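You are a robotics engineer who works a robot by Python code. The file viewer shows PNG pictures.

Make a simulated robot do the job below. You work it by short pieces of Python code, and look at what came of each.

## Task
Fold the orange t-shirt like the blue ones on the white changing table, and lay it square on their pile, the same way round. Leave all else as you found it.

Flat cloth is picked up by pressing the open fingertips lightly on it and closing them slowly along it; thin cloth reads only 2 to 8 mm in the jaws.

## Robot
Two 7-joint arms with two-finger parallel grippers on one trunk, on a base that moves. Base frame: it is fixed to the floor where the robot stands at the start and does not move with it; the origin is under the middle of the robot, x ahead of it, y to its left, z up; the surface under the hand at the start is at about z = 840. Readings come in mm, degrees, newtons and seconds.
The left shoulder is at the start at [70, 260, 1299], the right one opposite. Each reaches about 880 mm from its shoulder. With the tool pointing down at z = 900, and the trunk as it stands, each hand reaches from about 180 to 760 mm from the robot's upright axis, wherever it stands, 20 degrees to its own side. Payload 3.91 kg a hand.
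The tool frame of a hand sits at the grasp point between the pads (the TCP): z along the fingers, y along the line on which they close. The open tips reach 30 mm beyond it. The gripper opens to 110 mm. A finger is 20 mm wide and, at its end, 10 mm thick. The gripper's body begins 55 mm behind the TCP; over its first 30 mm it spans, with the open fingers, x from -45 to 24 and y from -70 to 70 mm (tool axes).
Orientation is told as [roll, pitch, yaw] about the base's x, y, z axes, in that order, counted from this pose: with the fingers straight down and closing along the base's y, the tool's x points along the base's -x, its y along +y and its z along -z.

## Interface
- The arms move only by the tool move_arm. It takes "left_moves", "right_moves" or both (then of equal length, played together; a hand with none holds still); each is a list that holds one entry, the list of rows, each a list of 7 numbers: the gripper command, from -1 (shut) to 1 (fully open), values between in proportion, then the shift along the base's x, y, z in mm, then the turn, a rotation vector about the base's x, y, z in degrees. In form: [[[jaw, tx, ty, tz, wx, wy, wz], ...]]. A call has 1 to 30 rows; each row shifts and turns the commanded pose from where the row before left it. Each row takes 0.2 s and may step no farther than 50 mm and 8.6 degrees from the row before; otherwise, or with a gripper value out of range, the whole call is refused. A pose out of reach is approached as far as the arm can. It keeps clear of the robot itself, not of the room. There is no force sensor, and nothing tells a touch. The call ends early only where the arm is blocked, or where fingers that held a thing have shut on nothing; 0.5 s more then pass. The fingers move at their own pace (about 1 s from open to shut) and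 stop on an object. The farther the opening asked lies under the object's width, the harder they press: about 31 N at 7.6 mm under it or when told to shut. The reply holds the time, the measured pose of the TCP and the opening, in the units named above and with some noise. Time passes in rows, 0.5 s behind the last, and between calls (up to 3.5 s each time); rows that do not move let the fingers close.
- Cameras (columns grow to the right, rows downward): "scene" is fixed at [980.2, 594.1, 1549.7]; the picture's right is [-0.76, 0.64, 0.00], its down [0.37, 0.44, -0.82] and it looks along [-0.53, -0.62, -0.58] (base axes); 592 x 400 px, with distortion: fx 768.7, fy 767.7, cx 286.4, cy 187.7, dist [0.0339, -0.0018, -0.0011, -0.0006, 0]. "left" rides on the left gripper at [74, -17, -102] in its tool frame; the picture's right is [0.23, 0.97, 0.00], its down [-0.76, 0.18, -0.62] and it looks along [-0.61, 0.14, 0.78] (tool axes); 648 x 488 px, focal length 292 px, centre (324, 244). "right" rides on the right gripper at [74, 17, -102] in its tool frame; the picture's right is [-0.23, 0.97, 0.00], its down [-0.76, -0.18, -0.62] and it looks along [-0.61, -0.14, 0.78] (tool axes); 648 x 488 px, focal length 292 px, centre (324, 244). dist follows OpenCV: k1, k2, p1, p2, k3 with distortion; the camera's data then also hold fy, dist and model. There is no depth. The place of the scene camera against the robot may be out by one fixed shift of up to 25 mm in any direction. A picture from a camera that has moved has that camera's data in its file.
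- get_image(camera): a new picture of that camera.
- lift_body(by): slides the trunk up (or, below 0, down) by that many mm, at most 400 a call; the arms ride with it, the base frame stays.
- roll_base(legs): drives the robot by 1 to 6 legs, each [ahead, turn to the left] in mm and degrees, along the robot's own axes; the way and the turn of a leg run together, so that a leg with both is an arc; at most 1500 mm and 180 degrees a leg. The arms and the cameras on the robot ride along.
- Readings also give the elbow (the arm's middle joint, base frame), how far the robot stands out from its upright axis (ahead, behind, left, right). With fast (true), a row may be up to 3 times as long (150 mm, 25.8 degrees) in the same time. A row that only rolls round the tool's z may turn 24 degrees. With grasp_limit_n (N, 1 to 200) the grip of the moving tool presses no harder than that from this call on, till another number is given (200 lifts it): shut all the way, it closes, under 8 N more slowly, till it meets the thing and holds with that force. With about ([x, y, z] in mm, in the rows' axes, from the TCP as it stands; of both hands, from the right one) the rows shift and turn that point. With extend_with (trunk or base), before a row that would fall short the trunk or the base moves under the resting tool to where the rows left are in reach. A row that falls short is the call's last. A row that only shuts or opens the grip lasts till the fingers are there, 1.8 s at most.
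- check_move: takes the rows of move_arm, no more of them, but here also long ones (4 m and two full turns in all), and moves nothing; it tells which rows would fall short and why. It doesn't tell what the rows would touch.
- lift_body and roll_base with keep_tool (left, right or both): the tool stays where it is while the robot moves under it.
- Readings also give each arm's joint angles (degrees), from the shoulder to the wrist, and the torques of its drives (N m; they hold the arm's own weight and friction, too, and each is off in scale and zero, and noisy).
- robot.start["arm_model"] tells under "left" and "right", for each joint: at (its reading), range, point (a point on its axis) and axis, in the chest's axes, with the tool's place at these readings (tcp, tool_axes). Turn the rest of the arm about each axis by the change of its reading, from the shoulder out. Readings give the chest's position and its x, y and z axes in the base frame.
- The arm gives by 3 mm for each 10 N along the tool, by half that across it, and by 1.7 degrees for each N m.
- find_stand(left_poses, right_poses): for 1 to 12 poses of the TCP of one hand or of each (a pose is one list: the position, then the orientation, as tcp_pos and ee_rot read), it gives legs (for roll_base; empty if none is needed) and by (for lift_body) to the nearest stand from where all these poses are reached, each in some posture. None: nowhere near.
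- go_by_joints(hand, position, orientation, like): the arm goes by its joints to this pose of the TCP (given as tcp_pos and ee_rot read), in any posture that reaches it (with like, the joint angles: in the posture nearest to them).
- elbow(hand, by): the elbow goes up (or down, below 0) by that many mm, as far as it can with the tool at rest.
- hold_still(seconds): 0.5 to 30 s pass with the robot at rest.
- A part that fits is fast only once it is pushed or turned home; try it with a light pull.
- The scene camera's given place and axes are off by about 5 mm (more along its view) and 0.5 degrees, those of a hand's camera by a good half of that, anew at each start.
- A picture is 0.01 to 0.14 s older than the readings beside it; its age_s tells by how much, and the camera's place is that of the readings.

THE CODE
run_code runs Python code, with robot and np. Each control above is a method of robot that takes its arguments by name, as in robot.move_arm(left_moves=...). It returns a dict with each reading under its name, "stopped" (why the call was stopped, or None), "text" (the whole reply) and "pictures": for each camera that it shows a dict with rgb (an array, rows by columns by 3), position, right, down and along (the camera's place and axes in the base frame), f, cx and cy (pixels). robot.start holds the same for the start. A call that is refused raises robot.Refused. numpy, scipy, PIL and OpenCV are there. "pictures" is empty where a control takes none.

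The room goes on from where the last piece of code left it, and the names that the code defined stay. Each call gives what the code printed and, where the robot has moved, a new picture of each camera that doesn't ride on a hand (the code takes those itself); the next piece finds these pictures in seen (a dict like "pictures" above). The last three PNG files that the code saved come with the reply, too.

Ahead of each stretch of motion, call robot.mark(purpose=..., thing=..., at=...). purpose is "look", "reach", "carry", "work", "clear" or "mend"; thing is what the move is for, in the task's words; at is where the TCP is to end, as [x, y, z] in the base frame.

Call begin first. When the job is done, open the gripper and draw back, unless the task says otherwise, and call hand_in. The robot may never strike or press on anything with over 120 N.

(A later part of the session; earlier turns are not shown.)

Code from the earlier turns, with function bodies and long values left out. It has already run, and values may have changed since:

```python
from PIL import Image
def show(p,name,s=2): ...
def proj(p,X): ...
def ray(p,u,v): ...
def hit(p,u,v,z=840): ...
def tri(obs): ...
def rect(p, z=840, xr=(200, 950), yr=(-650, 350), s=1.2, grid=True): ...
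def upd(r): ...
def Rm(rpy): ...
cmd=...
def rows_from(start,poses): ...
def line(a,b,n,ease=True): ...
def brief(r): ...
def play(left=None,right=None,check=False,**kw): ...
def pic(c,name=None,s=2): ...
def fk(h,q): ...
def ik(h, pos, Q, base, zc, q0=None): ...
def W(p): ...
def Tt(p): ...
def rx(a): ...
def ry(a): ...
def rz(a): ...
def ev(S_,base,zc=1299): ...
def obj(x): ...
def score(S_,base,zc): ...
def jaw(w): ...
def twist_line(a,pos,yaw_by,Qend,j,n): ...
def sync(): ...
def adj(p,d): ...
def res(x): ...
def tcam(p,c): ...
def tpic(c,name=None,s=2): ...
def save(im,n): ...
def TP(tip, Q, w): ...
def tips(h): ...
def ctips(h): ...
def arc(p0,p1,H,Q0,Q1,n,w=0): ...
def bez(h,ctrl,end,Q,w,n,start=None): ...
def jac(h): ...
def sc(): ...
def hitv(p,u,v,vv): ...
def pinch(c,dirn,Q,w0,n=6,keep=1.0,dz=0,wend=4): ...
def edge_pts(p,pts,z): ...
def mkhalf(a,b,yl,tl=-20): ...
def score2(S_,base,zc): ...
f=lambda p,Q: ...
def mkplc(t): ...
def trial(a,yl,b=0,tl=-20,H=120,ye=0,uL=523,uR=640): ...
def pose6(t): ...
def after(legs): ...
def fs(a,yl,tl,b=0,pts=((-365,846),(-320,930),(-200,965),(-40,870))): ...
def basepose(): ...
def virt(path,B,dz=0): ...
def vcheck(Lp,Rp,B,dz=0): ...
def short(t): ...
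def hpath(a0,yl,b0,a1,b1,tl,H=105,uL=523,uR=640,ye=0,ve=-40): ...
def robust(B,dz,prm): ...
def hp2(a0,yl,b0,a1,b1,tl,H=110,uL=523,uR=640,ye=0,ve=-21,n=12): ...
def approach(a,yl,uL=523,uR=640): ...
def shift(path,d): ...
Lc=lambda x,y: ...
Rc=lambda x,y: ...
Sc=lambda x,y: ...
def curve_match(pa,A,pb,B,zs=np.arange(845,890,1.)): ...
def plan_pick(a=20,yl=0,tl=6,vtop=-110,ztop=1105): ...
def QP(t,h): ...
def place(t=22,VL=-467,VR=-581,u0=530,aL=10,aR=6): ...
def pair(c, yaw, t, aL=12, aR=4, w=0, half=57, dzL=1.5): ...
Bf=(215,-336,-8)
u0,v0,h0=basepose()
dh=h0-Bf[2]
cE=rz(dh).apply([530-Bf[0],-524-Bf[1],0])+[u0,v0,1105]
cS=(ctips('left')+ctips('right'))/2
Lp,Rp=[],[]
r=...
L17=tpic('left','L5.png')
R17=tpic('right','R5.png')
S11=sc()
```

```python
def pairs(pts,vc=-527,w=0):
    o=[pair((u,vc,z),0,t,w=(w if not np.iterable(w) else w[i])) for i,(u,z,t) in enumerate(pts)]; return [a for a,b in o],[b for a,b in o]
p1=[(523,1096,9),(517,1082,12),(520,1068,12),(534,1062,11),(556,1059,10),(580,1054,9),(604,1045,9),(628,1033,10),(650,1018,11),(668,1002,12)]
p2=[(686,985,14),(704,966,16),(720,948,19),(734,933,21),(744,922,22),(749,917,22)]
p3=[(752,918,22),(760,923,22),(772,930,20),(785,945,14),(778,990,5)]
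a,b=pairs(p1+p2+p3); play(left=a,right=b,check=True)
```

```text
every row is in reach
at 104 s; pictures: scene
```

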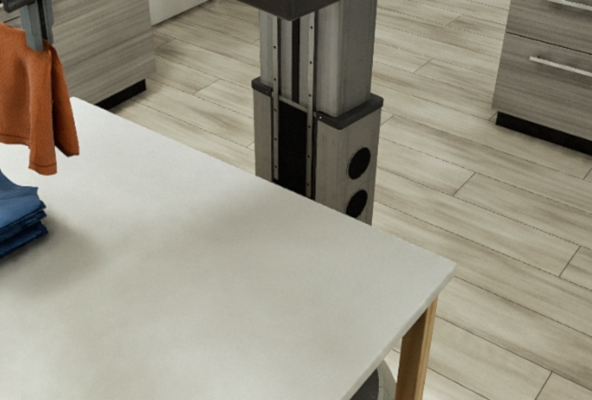

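```python
a,b=pairs(p1[:7]); play(left=a,right=b); print(tips('left'),tips('right'))
L18=tpic('left','L5.png'); R18=tpic('right','R5.png'); S12=sc()
Image.fromarray(S12['rgb']).crop((0,60,140,280)).resize((700,1100),Image.LANCZOS).save('c.png')
```

```text
t 107.0 stopped None
left [696.1, -320.8, 1075.8] [-9.0, -11.8, -75.5] w 6.6 q [96.8, -2.5, -99.9, 100.2, -64.5, 8.8, 112.3] tau [18.83, 0.54, 7.86, -3.78, 0.45, -0.07, 0.0]
right [722.0, -439.7, 1074.4] [8.9, -4.1, 102.2] w 6.9 q [106.4, 30.4, -115.1, 120.1, -66.1, 13.5, 80.7] tau [21.01, -1.46, 7.43, -0.45, -0.03, -0.06, 0.07]
base [282.6, -277.2, 5.6] chest [282.4, -281.1, 1337.5]
[ 604.9 -471.1 1046.8] [ 604.1 -584.5 1044.8]
at 107 s; pictures: scene, L5.png, R5.png, c.png
```

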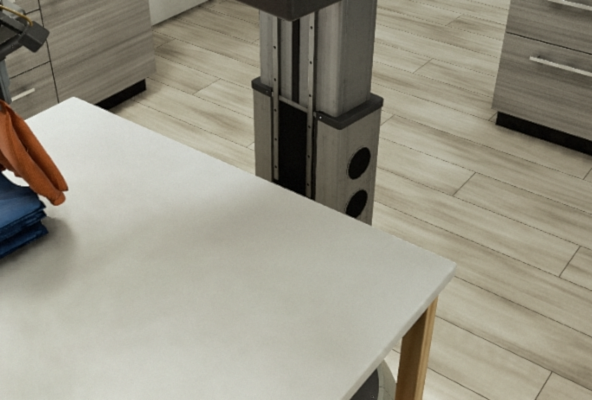

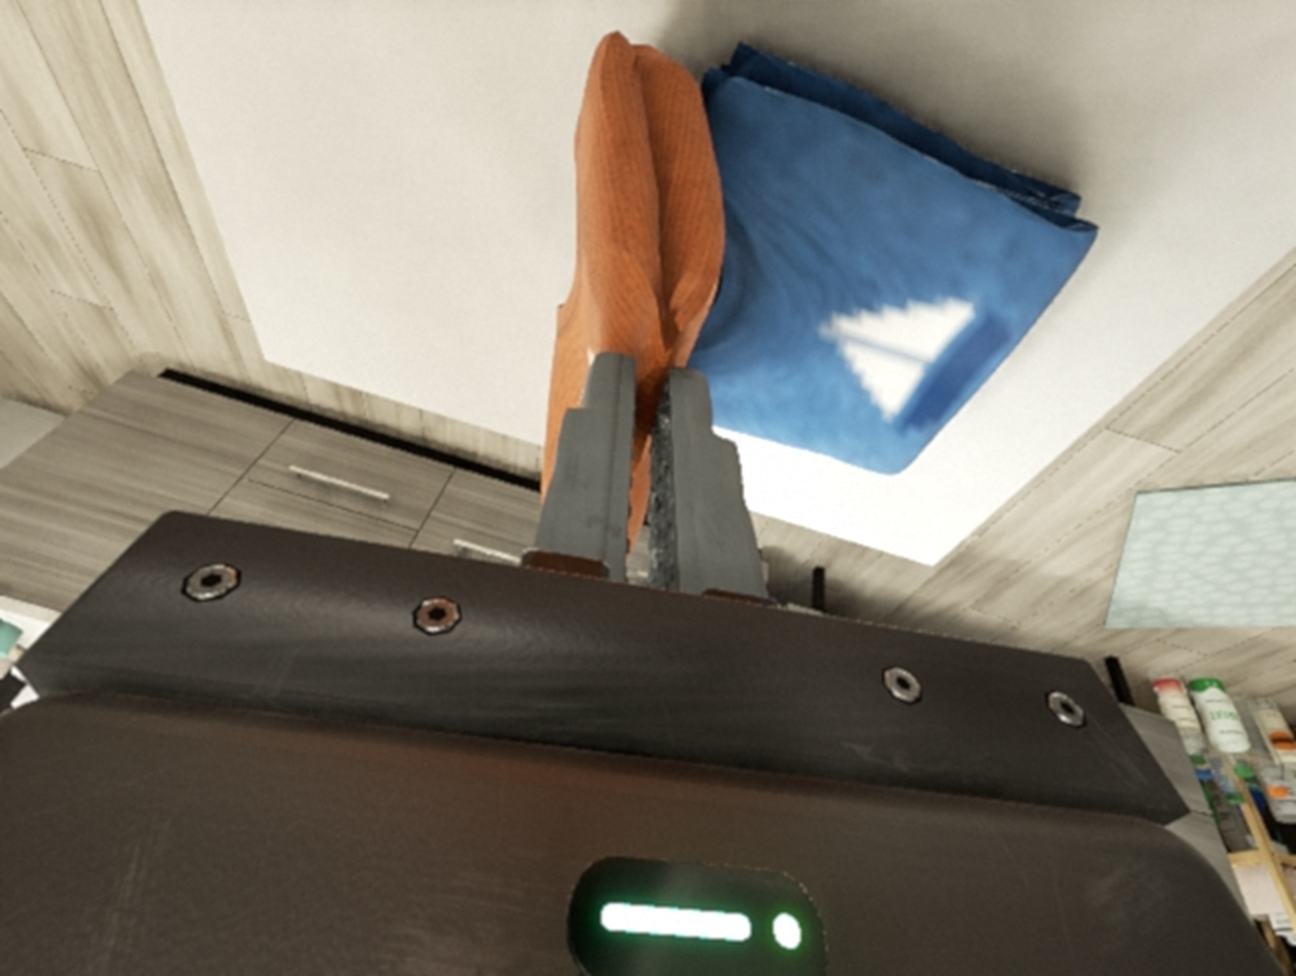

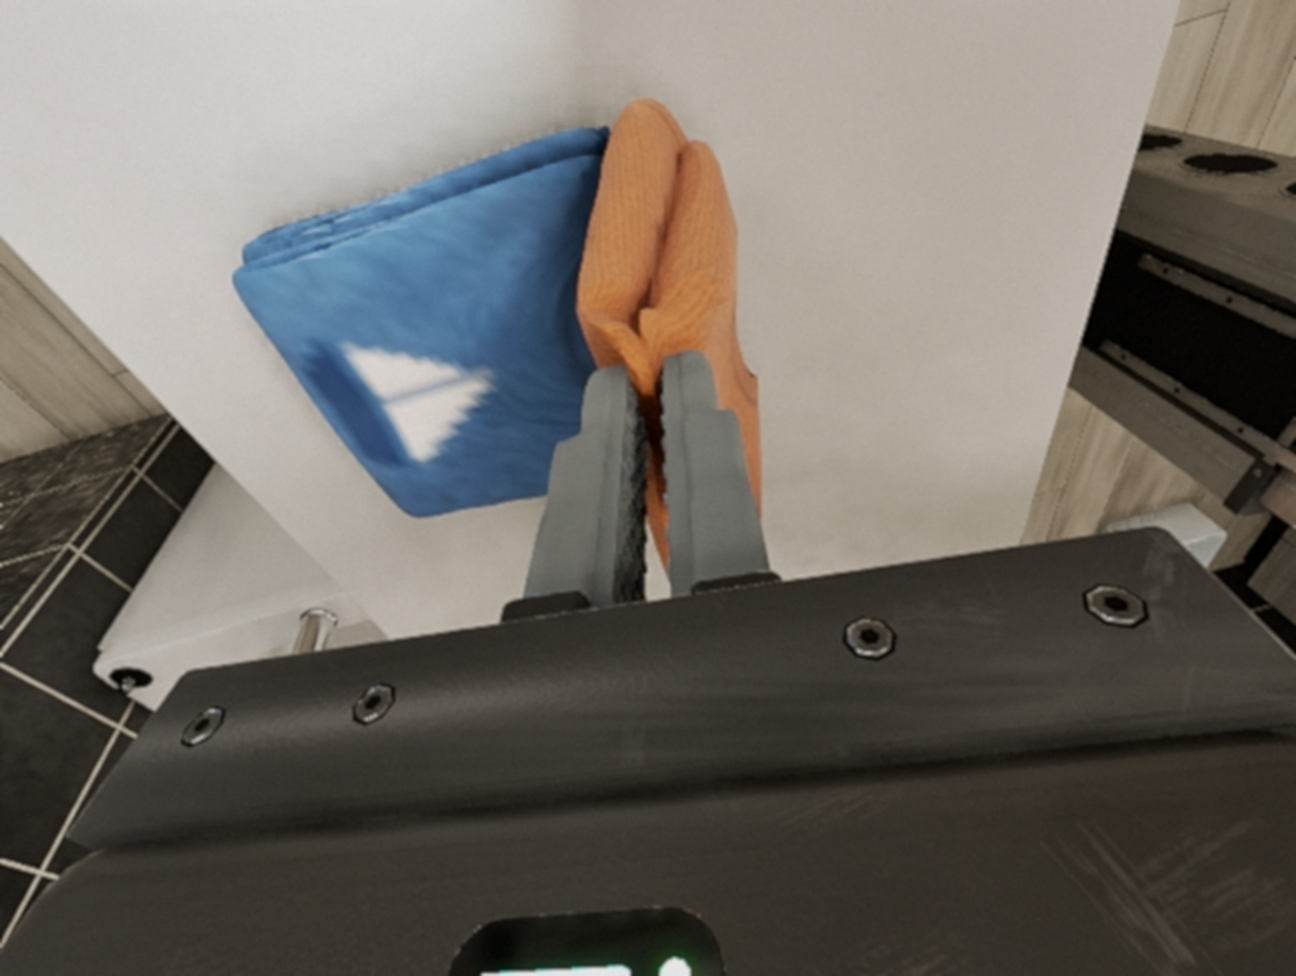

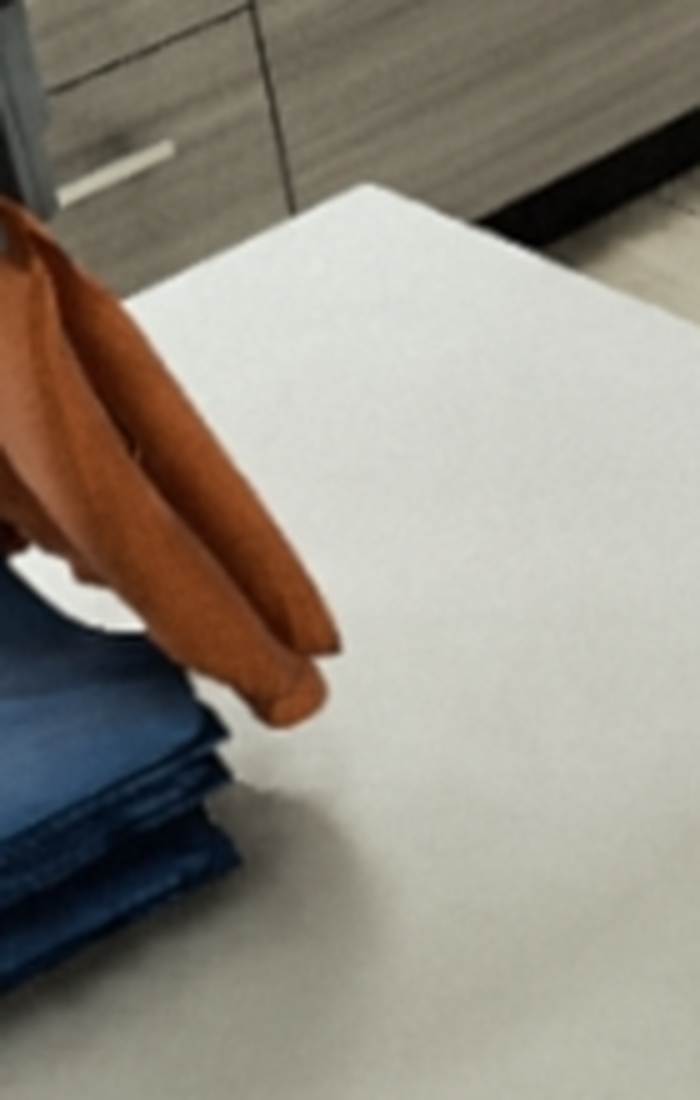

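```python
a,b=pairs(p1[7:]+p2[:3]); play(left=a,right=b); print(tips('left'),tips('right'))
L18=tpic('left','L5.png'); R18=tpic('right','R5.png'); S12=sc()
Image.fromarray(S12['rgb']).crop((0,100,140,280)).resize((840,1080),Image.LANCZOS).save('c.png')
```

```text
t 108.8 stopped None
left [813.4, -294.3, 977.2] [-19.4, -11.2, -73.7] w 6.6 q [87.3, -10.4, -116.1, 53.9, -59.6, 33.7, 79.4] tau [21.34, -0.68, 5.71, -4.73, 0.14, 0.19, -0.06]
right [839.2, -413.6, 976.6] [18.9, -4.0, 101.5] w 6.9 q [93.1, 11.9, -125.4, 69.7, -66.8, 31.8, 50.7] tau [26.16, -1.17, 6.22, -1.9, -0.26, -0.03, 0.06]
base [282.6, -277.2, 5.6] chest [281.4, -281.3, 1339.2]
[ 720.  -470.8  949.4] [ 719.1 -584.5  948.3]
at 109 s; pictures: scene, L5.png, R5.png, c.png
```

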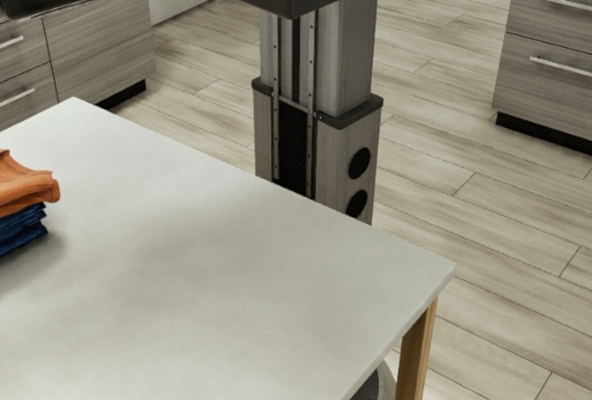

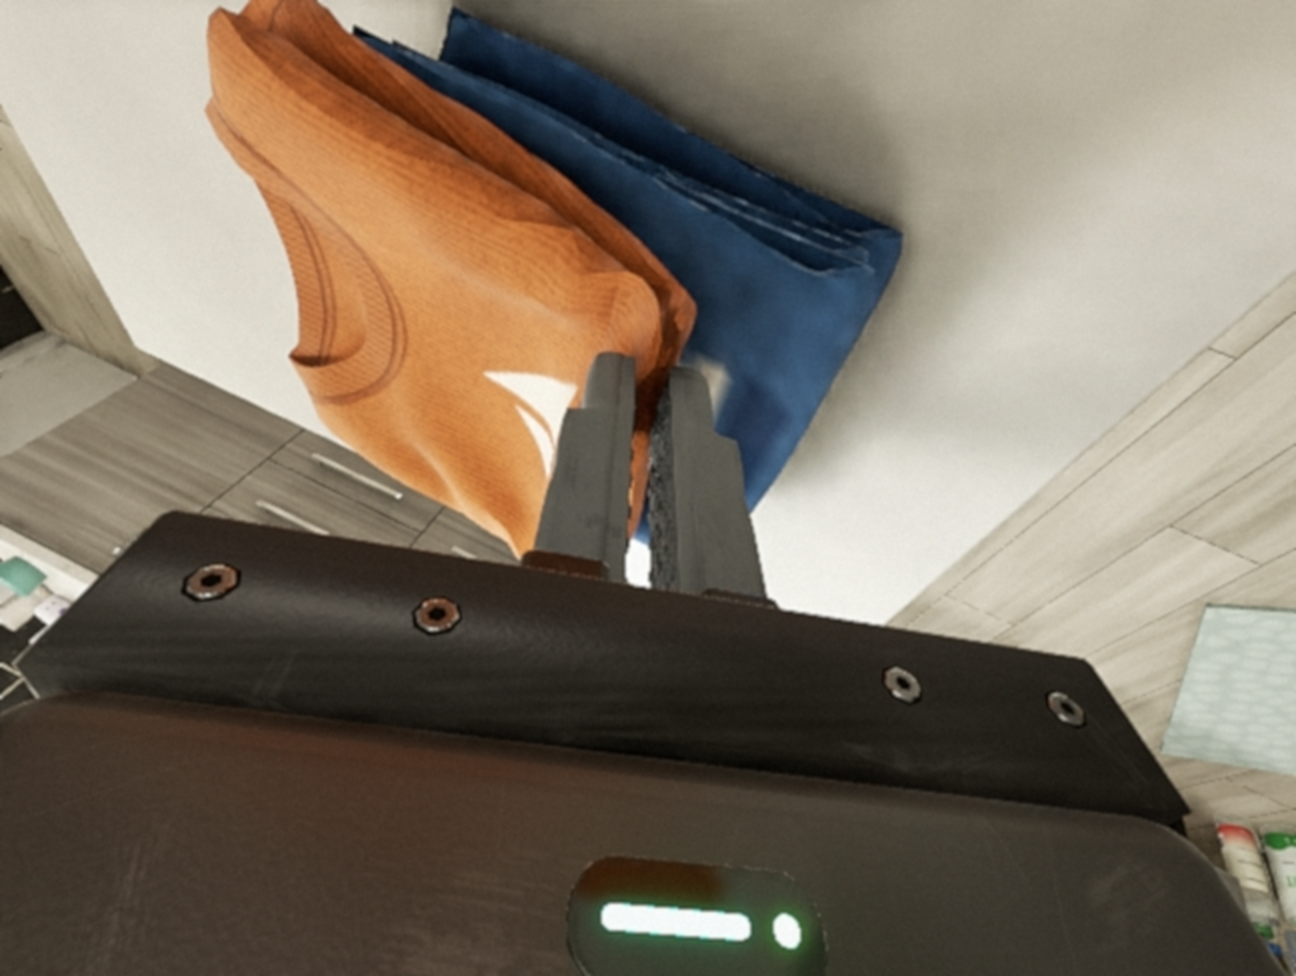

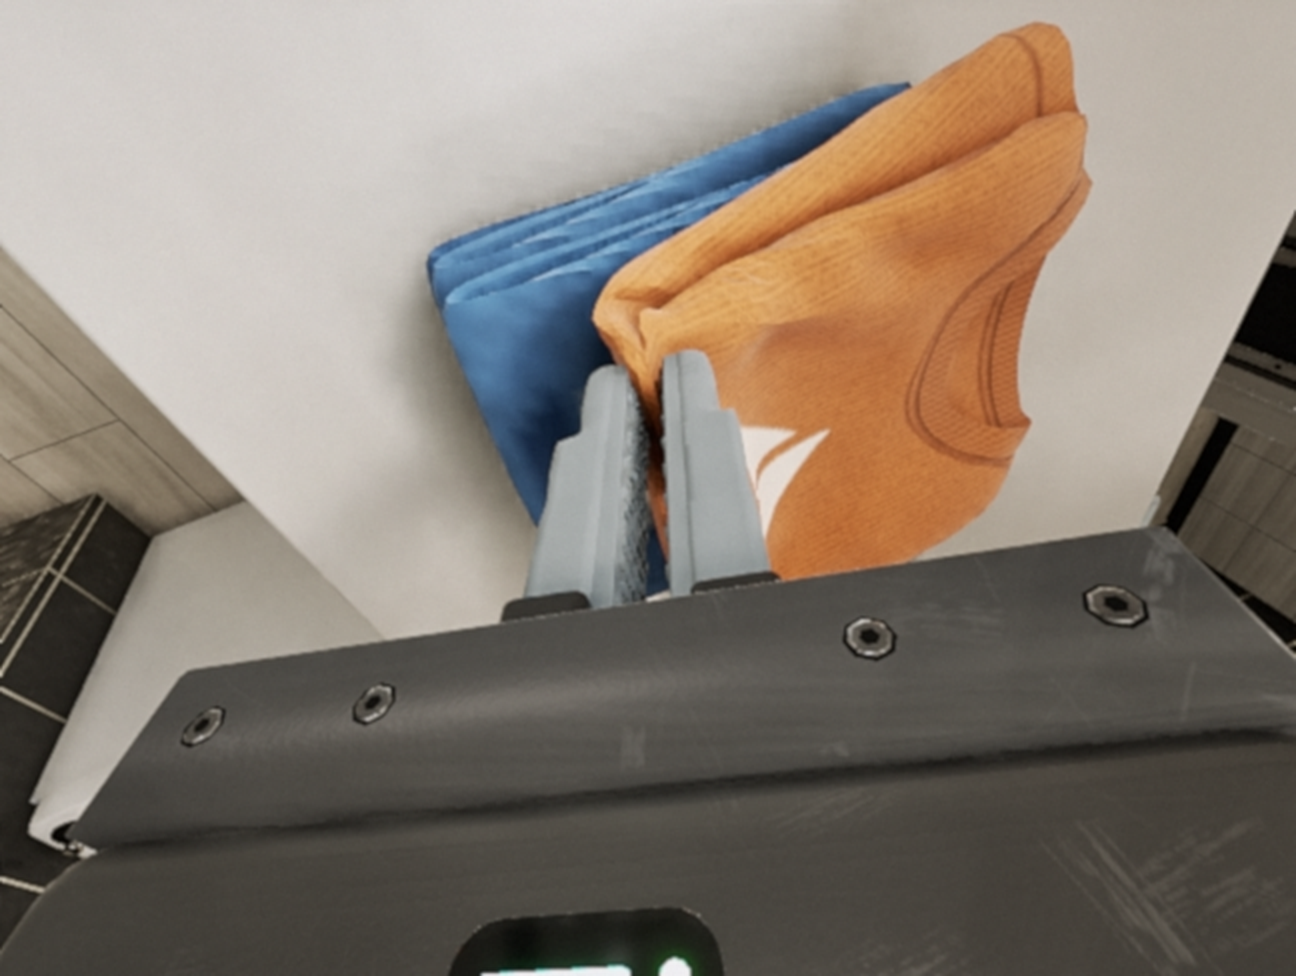

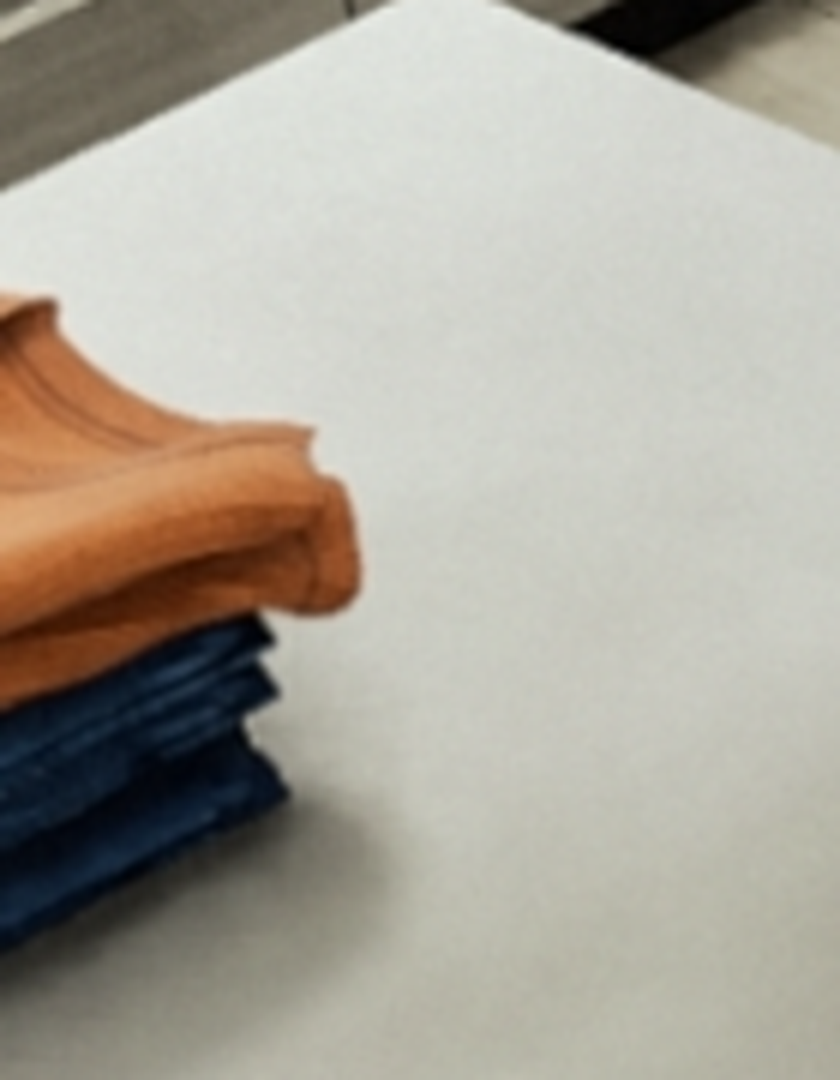

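```python
Sx=lambda x,y:(S12,x/6-.5,y/6+100-.5); I=lambda p,x,y:(p,x/2-.5,y/2-.5)
print('neck L',tri([Sx(316,430),I(L18,205,108),I(R18,1031,422)]))
print('neck R',tri([Sx(55,300),I(L18,289,357),I(R18,1093,183)]))
print('shoulder L',tri([Sx(325,510),I(L18,218,8)]))
print('shoulder R',[hit(R18,1085/2,117/2,z).round(1) for z in (915,925)],'hem R',[hit(R18,1040/2,24/2,z).round(1) for z in (900,910)])
print('hem L',[hit(*Sx(345,605),z).round(1) for z in (900,910)])
print('neck front',tri([I(L18,407,335),I(R18,907,400)]))
save(np.hstack([rect(p,z=915,xr=(520,800),yr=(-640,-410),s=3) for p in (L18,R18)]),'a.png')
```

```text
neck L (array([ 547.71371237, -470.03076378,  912.88718414]), [array([ 0.2, -0. ]), array([0.4, 0.4]), array([0.1, 0.1])])
neck R (array([ 547.77587354, -572.42524029,  911.16270805]), [array([-0. , -0.2]), array([-0.4, -0.2]), array([-0.8,  0. ])])
shoulder L (array([ 571.27401426, -436.41142001,  917.55627989]), [array([ 0.1, -0.5]), array([ 1.3, -0.4])])
shoulder R [array([ 561.8, -596.3,  915. ]), array([ 573.6, -600.6,  925. ])] hem R [array([ 570.1, -621.2,  900. ]), array([ 580.4, -623.7,  910. ])]
hem L [array([ 580.1, -423.3,  900. ]), array([ 587.9, -411. ,  910. ])]
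neck front (array([ 621.34569956, -519.37421287,  919.298318  ]), [array([-0.2, -0. ]), array([-0.2, -0. ])])
at 109 s; pictures: a.png
```

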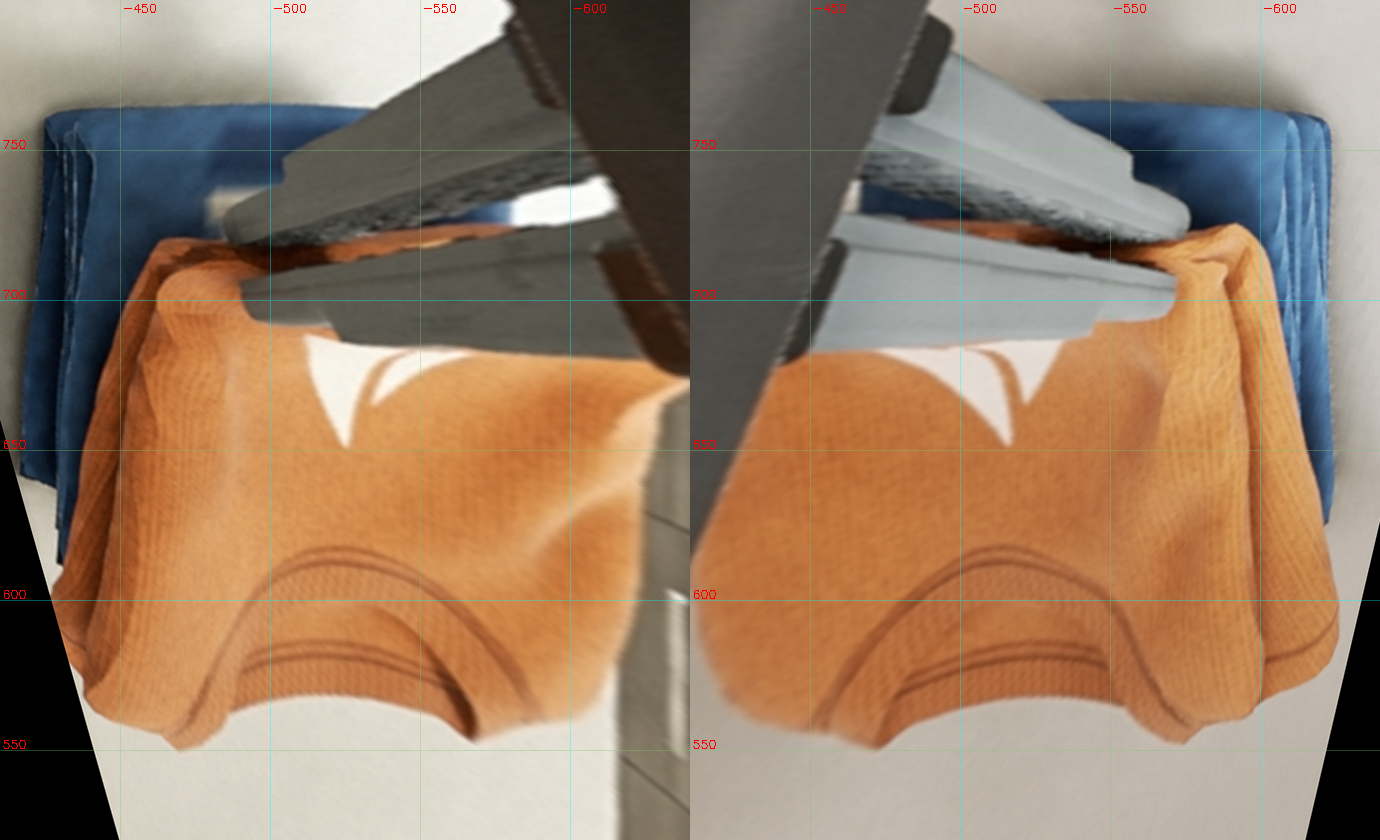

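```python
a,b=pairs([(733,936,21),(743,926,22),(749,920,23),(751,917,23)],vc=-527.5); play(left=a,right=b,check=True); play(left=a,right=b); print(tips('left'),tips('right'))
L19=tpic('left','L5.png'); R19=tpic('right','R5.png'); S13=sc()
Image.fromarray(S13['rgb']).crop((0,100,140,280)).resize((840,1080),Image.LANCZOS).save('c.png')
```

```text
every row is in reach
t 111.0 stopped None
left [845.9, -287.3, 945.0] [-23.2, -10.9, -72.6] w 6.7 q [82.5, -20.4, -138.5, 29.7, -48.5, 58.9, 79.4] tau [20.83, -1.86, 2.29, -7.93, 0.15, 0.22, 0.04]
right [872.3, -406.4, 944.5] [23.2, -3.7, 101.2] w 6.9 q [87.0, -1.4, -140.9, 42.2, -66.8, 51.8, 38.6] tau [27.81, -0.26, 2.78, -2.93, -0.5, 0.0, 0.06]
base [282.6, -277.2, 5.6] chest [282.0, -281.1, 1338.1]
[ 751.5 -471.1  917.9] [ 750.9 -584.8  917. ]
at 111 s; pictures: scene, L5.png, R5.png, c.png
```

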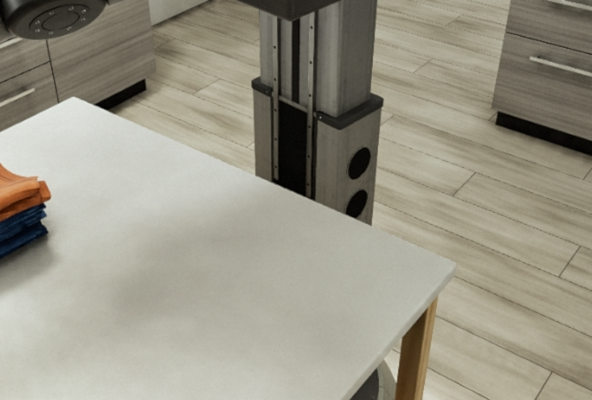

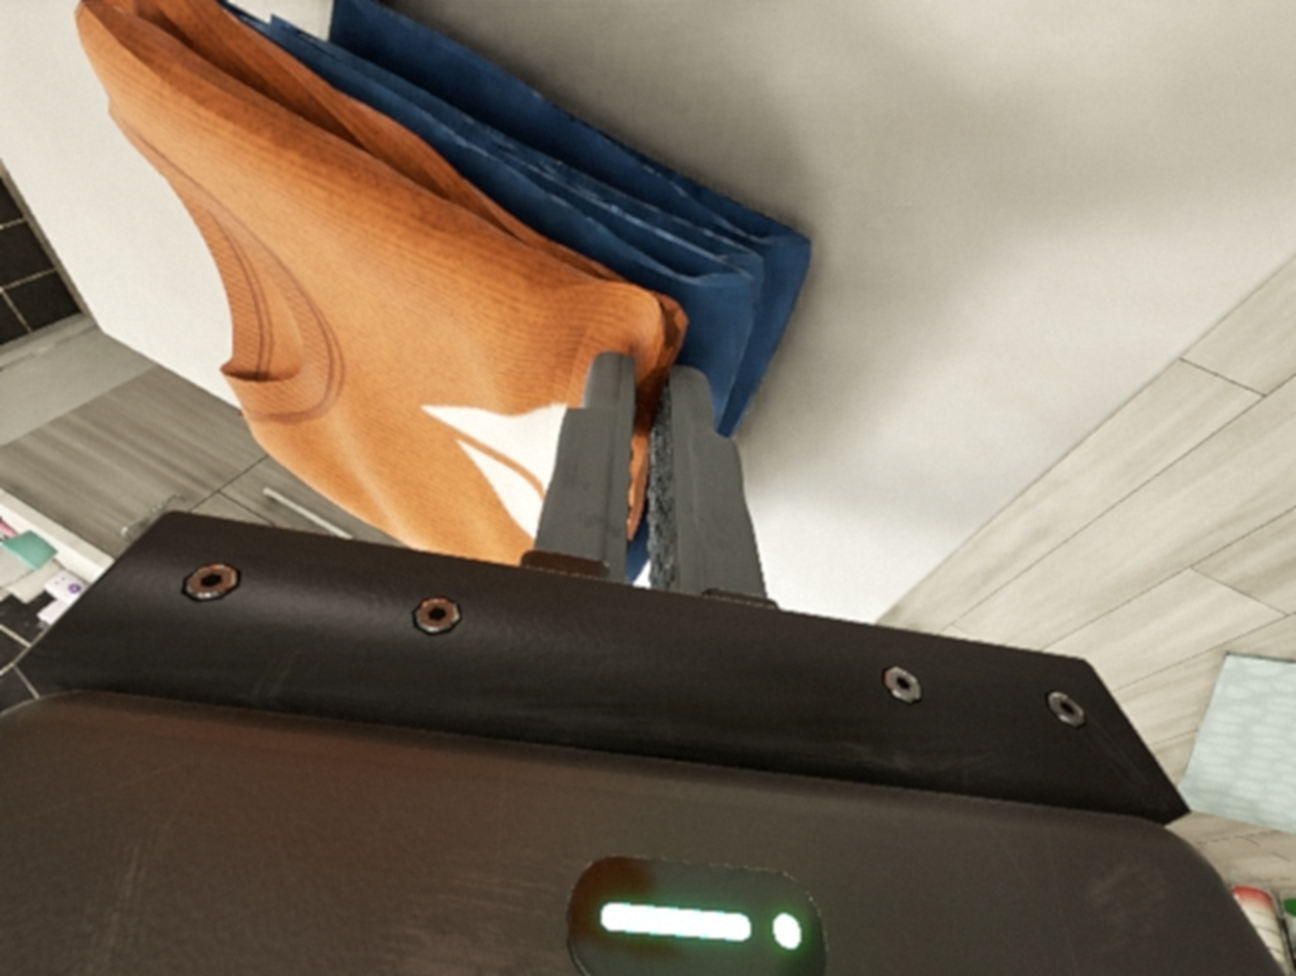

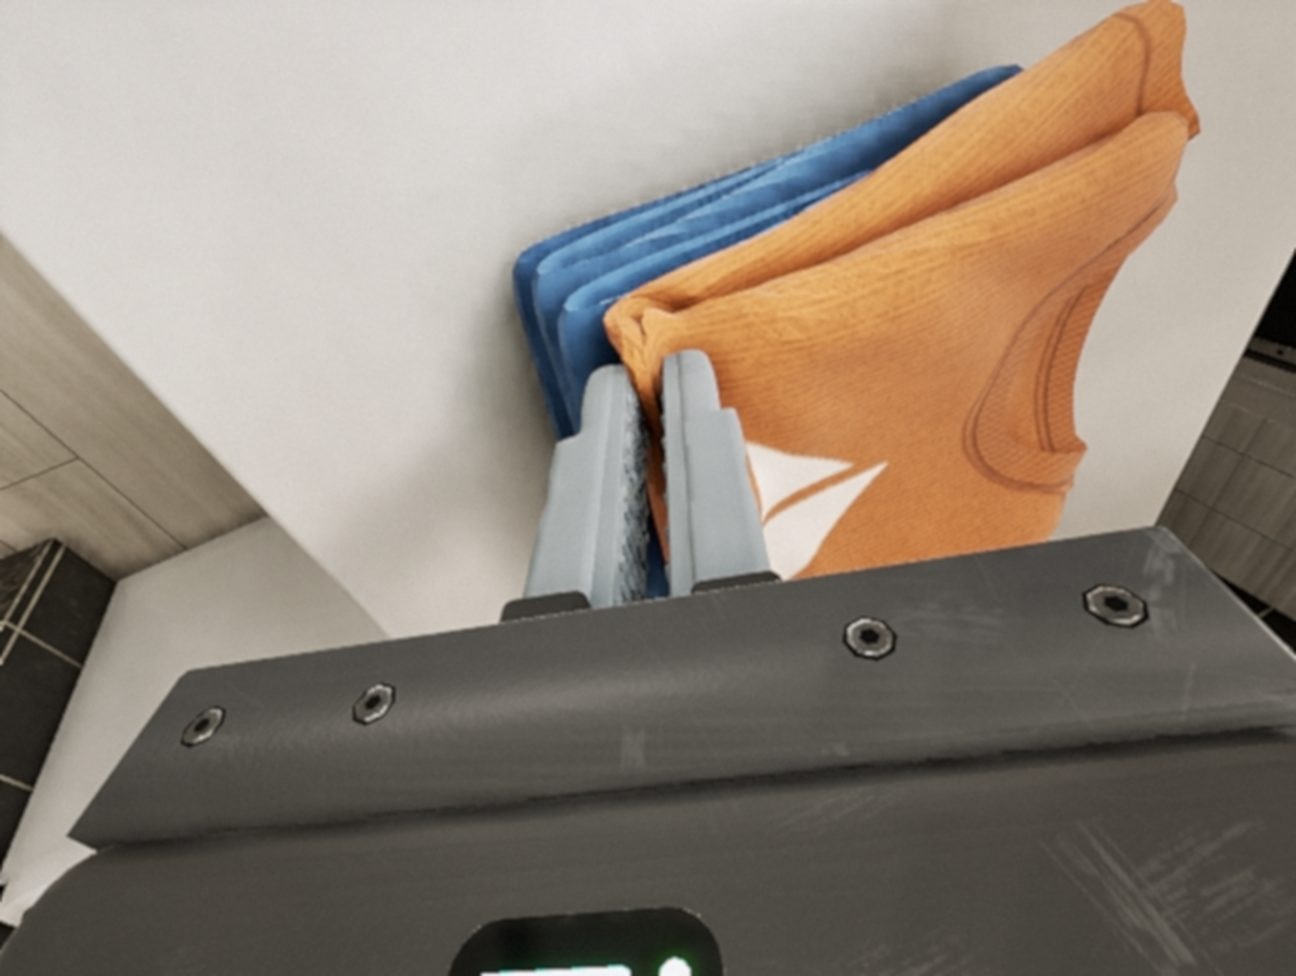

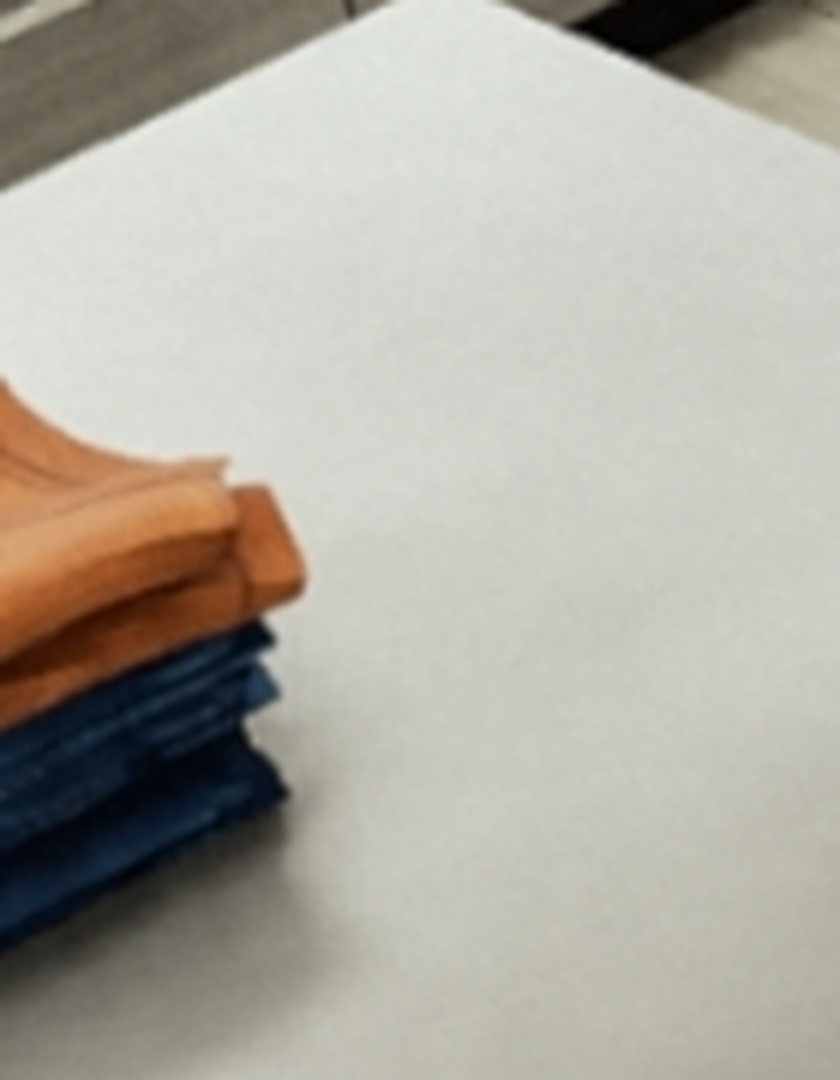

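```python
Sx=lambda x,y:(S13,x/6-.5,y/6+100-.5)
print('neck L',tri([Sx(231,460),I(L19,108,108),I(R19,1087,447)]))
print('neck R',tri([I(L19,220,370),I(R19,1178,195)]))
print('hem R',tri([I(R19,1135,5),I(R18,1015,31)]),[hit(R19,1180/2,2/2,z).round(1) for z in (900,908)])
print('hem L',[hit(*Sx(303,590),z).round(1) for z in (896,904)])
print('fold corners',hitv(L19,686/2,318/2,-450).round(1),hitv(R19,605/2,315/2,-605).round(1))
save(np.hstack([rect(p,z=908,xr=(520,800),yr=(-650,-400),s=3) for p in (L19,R19)]),'a.png')
rel=[(752,918,23),(755,920,22),(760,923,20),(768,927,17),(776,936,13),(778,955,8),(765,985,3),(740,1015,0),(715,1035,0)]
ws=[14,24,34,40,44,50,60,70,80]
a,b=pairs(rel,vc=-527.5,w=ws); play(left=a,right=b,check=True)
```

```text
neck L (array([ 572.03205643, -468.82615797,  918.10114104]), [array([ 0.5, -0.1]), array([0.4, 1.4]), array([-0.6,  0.3])])
neck R (array([ 568.27951621, -570.82714592,  916.17182415]), [array([-0.3,  0. ]), array([-0.4,  0. ])])
hem R (array([ 562.48054863, -618.00438942,  882.78975778]), [array([-0.2,  0.7]), array([ 0. , -0.6])]) [array([ 568.7, -619.6,  900. ]), array([ 581.3, -622.2,  908. ])]
hem L [array([ 579.1, -440.9,  896. ]), array([ 585.3, -430.9,  904. ])]
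fold corners [ 754.6 -450.   912.4] [ 756.2 -605.   910.9]
every row is in reach
at 111 s; pictures: scene, a.png
```

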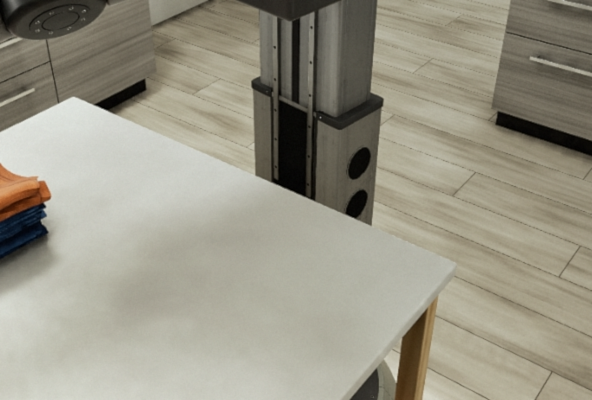

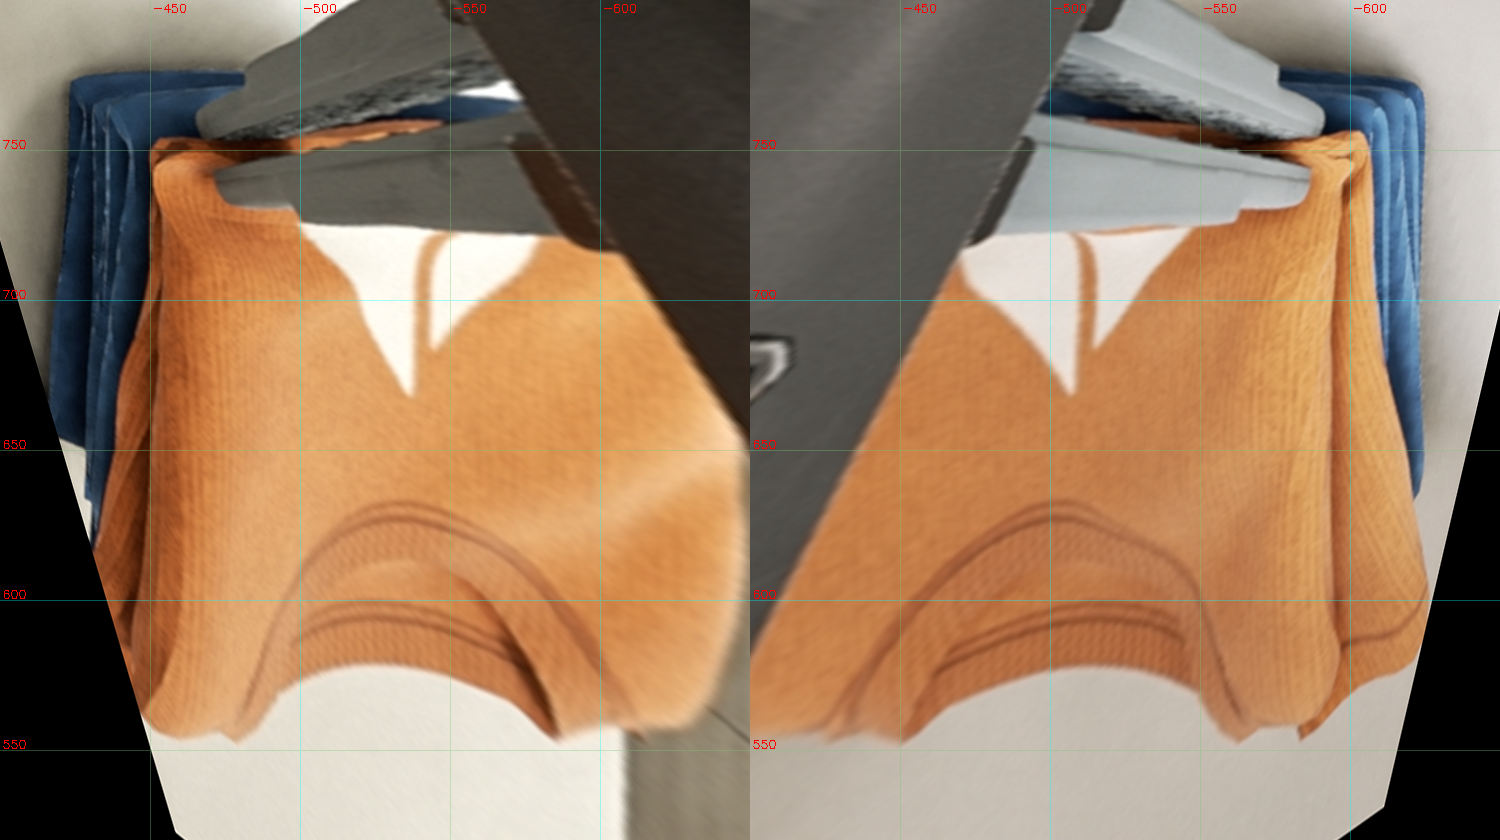

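```python
robot.mark(purpose='clear',thing='orange t-shirt on the pile',at=list(a[-1][0]))
play(left=a,right=b); print(tips('left'),tips('right'))
L20=tpic('left','L5.png'); R20=tpic('right','R5.png'); S14=sc()
save(np.hstack([rect(p,z=918,xr=(530,800),yr=(-650,-400),s=3) for p in (L20,R20)]),'a.png')
```

```text
t 114.0 stopped None
left [798.9, -299.0, 1066.2] [0.0, -12.2, -77.5] w 79.8 q [99.1, -3.2, -107.2, 84.7, -60.9, 9.2, 97.3] tau [20.18, 0.96, 8.08, -4.25, 0.37, -0.13, -0.05]
right [824.9, -417.9, 1064.7] [0.0, -4.1, 102.8] w 79.7 q [103.9, 25.9, -115.1, 101.2, -65.2, 10.2, 67.5] tau [23.45, -1.57, 7.61, -0.81, 0.15, -0.17, -0.02]
base [282.6, -277.2, 5.6] chest [282.4, -281.0, 1336.5]
[ 714.4 -472.4 1036.9] [ 713.9 -585.6 1034.8]
at 114 s; pictures: scene, L5.png, R5.png, a.png
```

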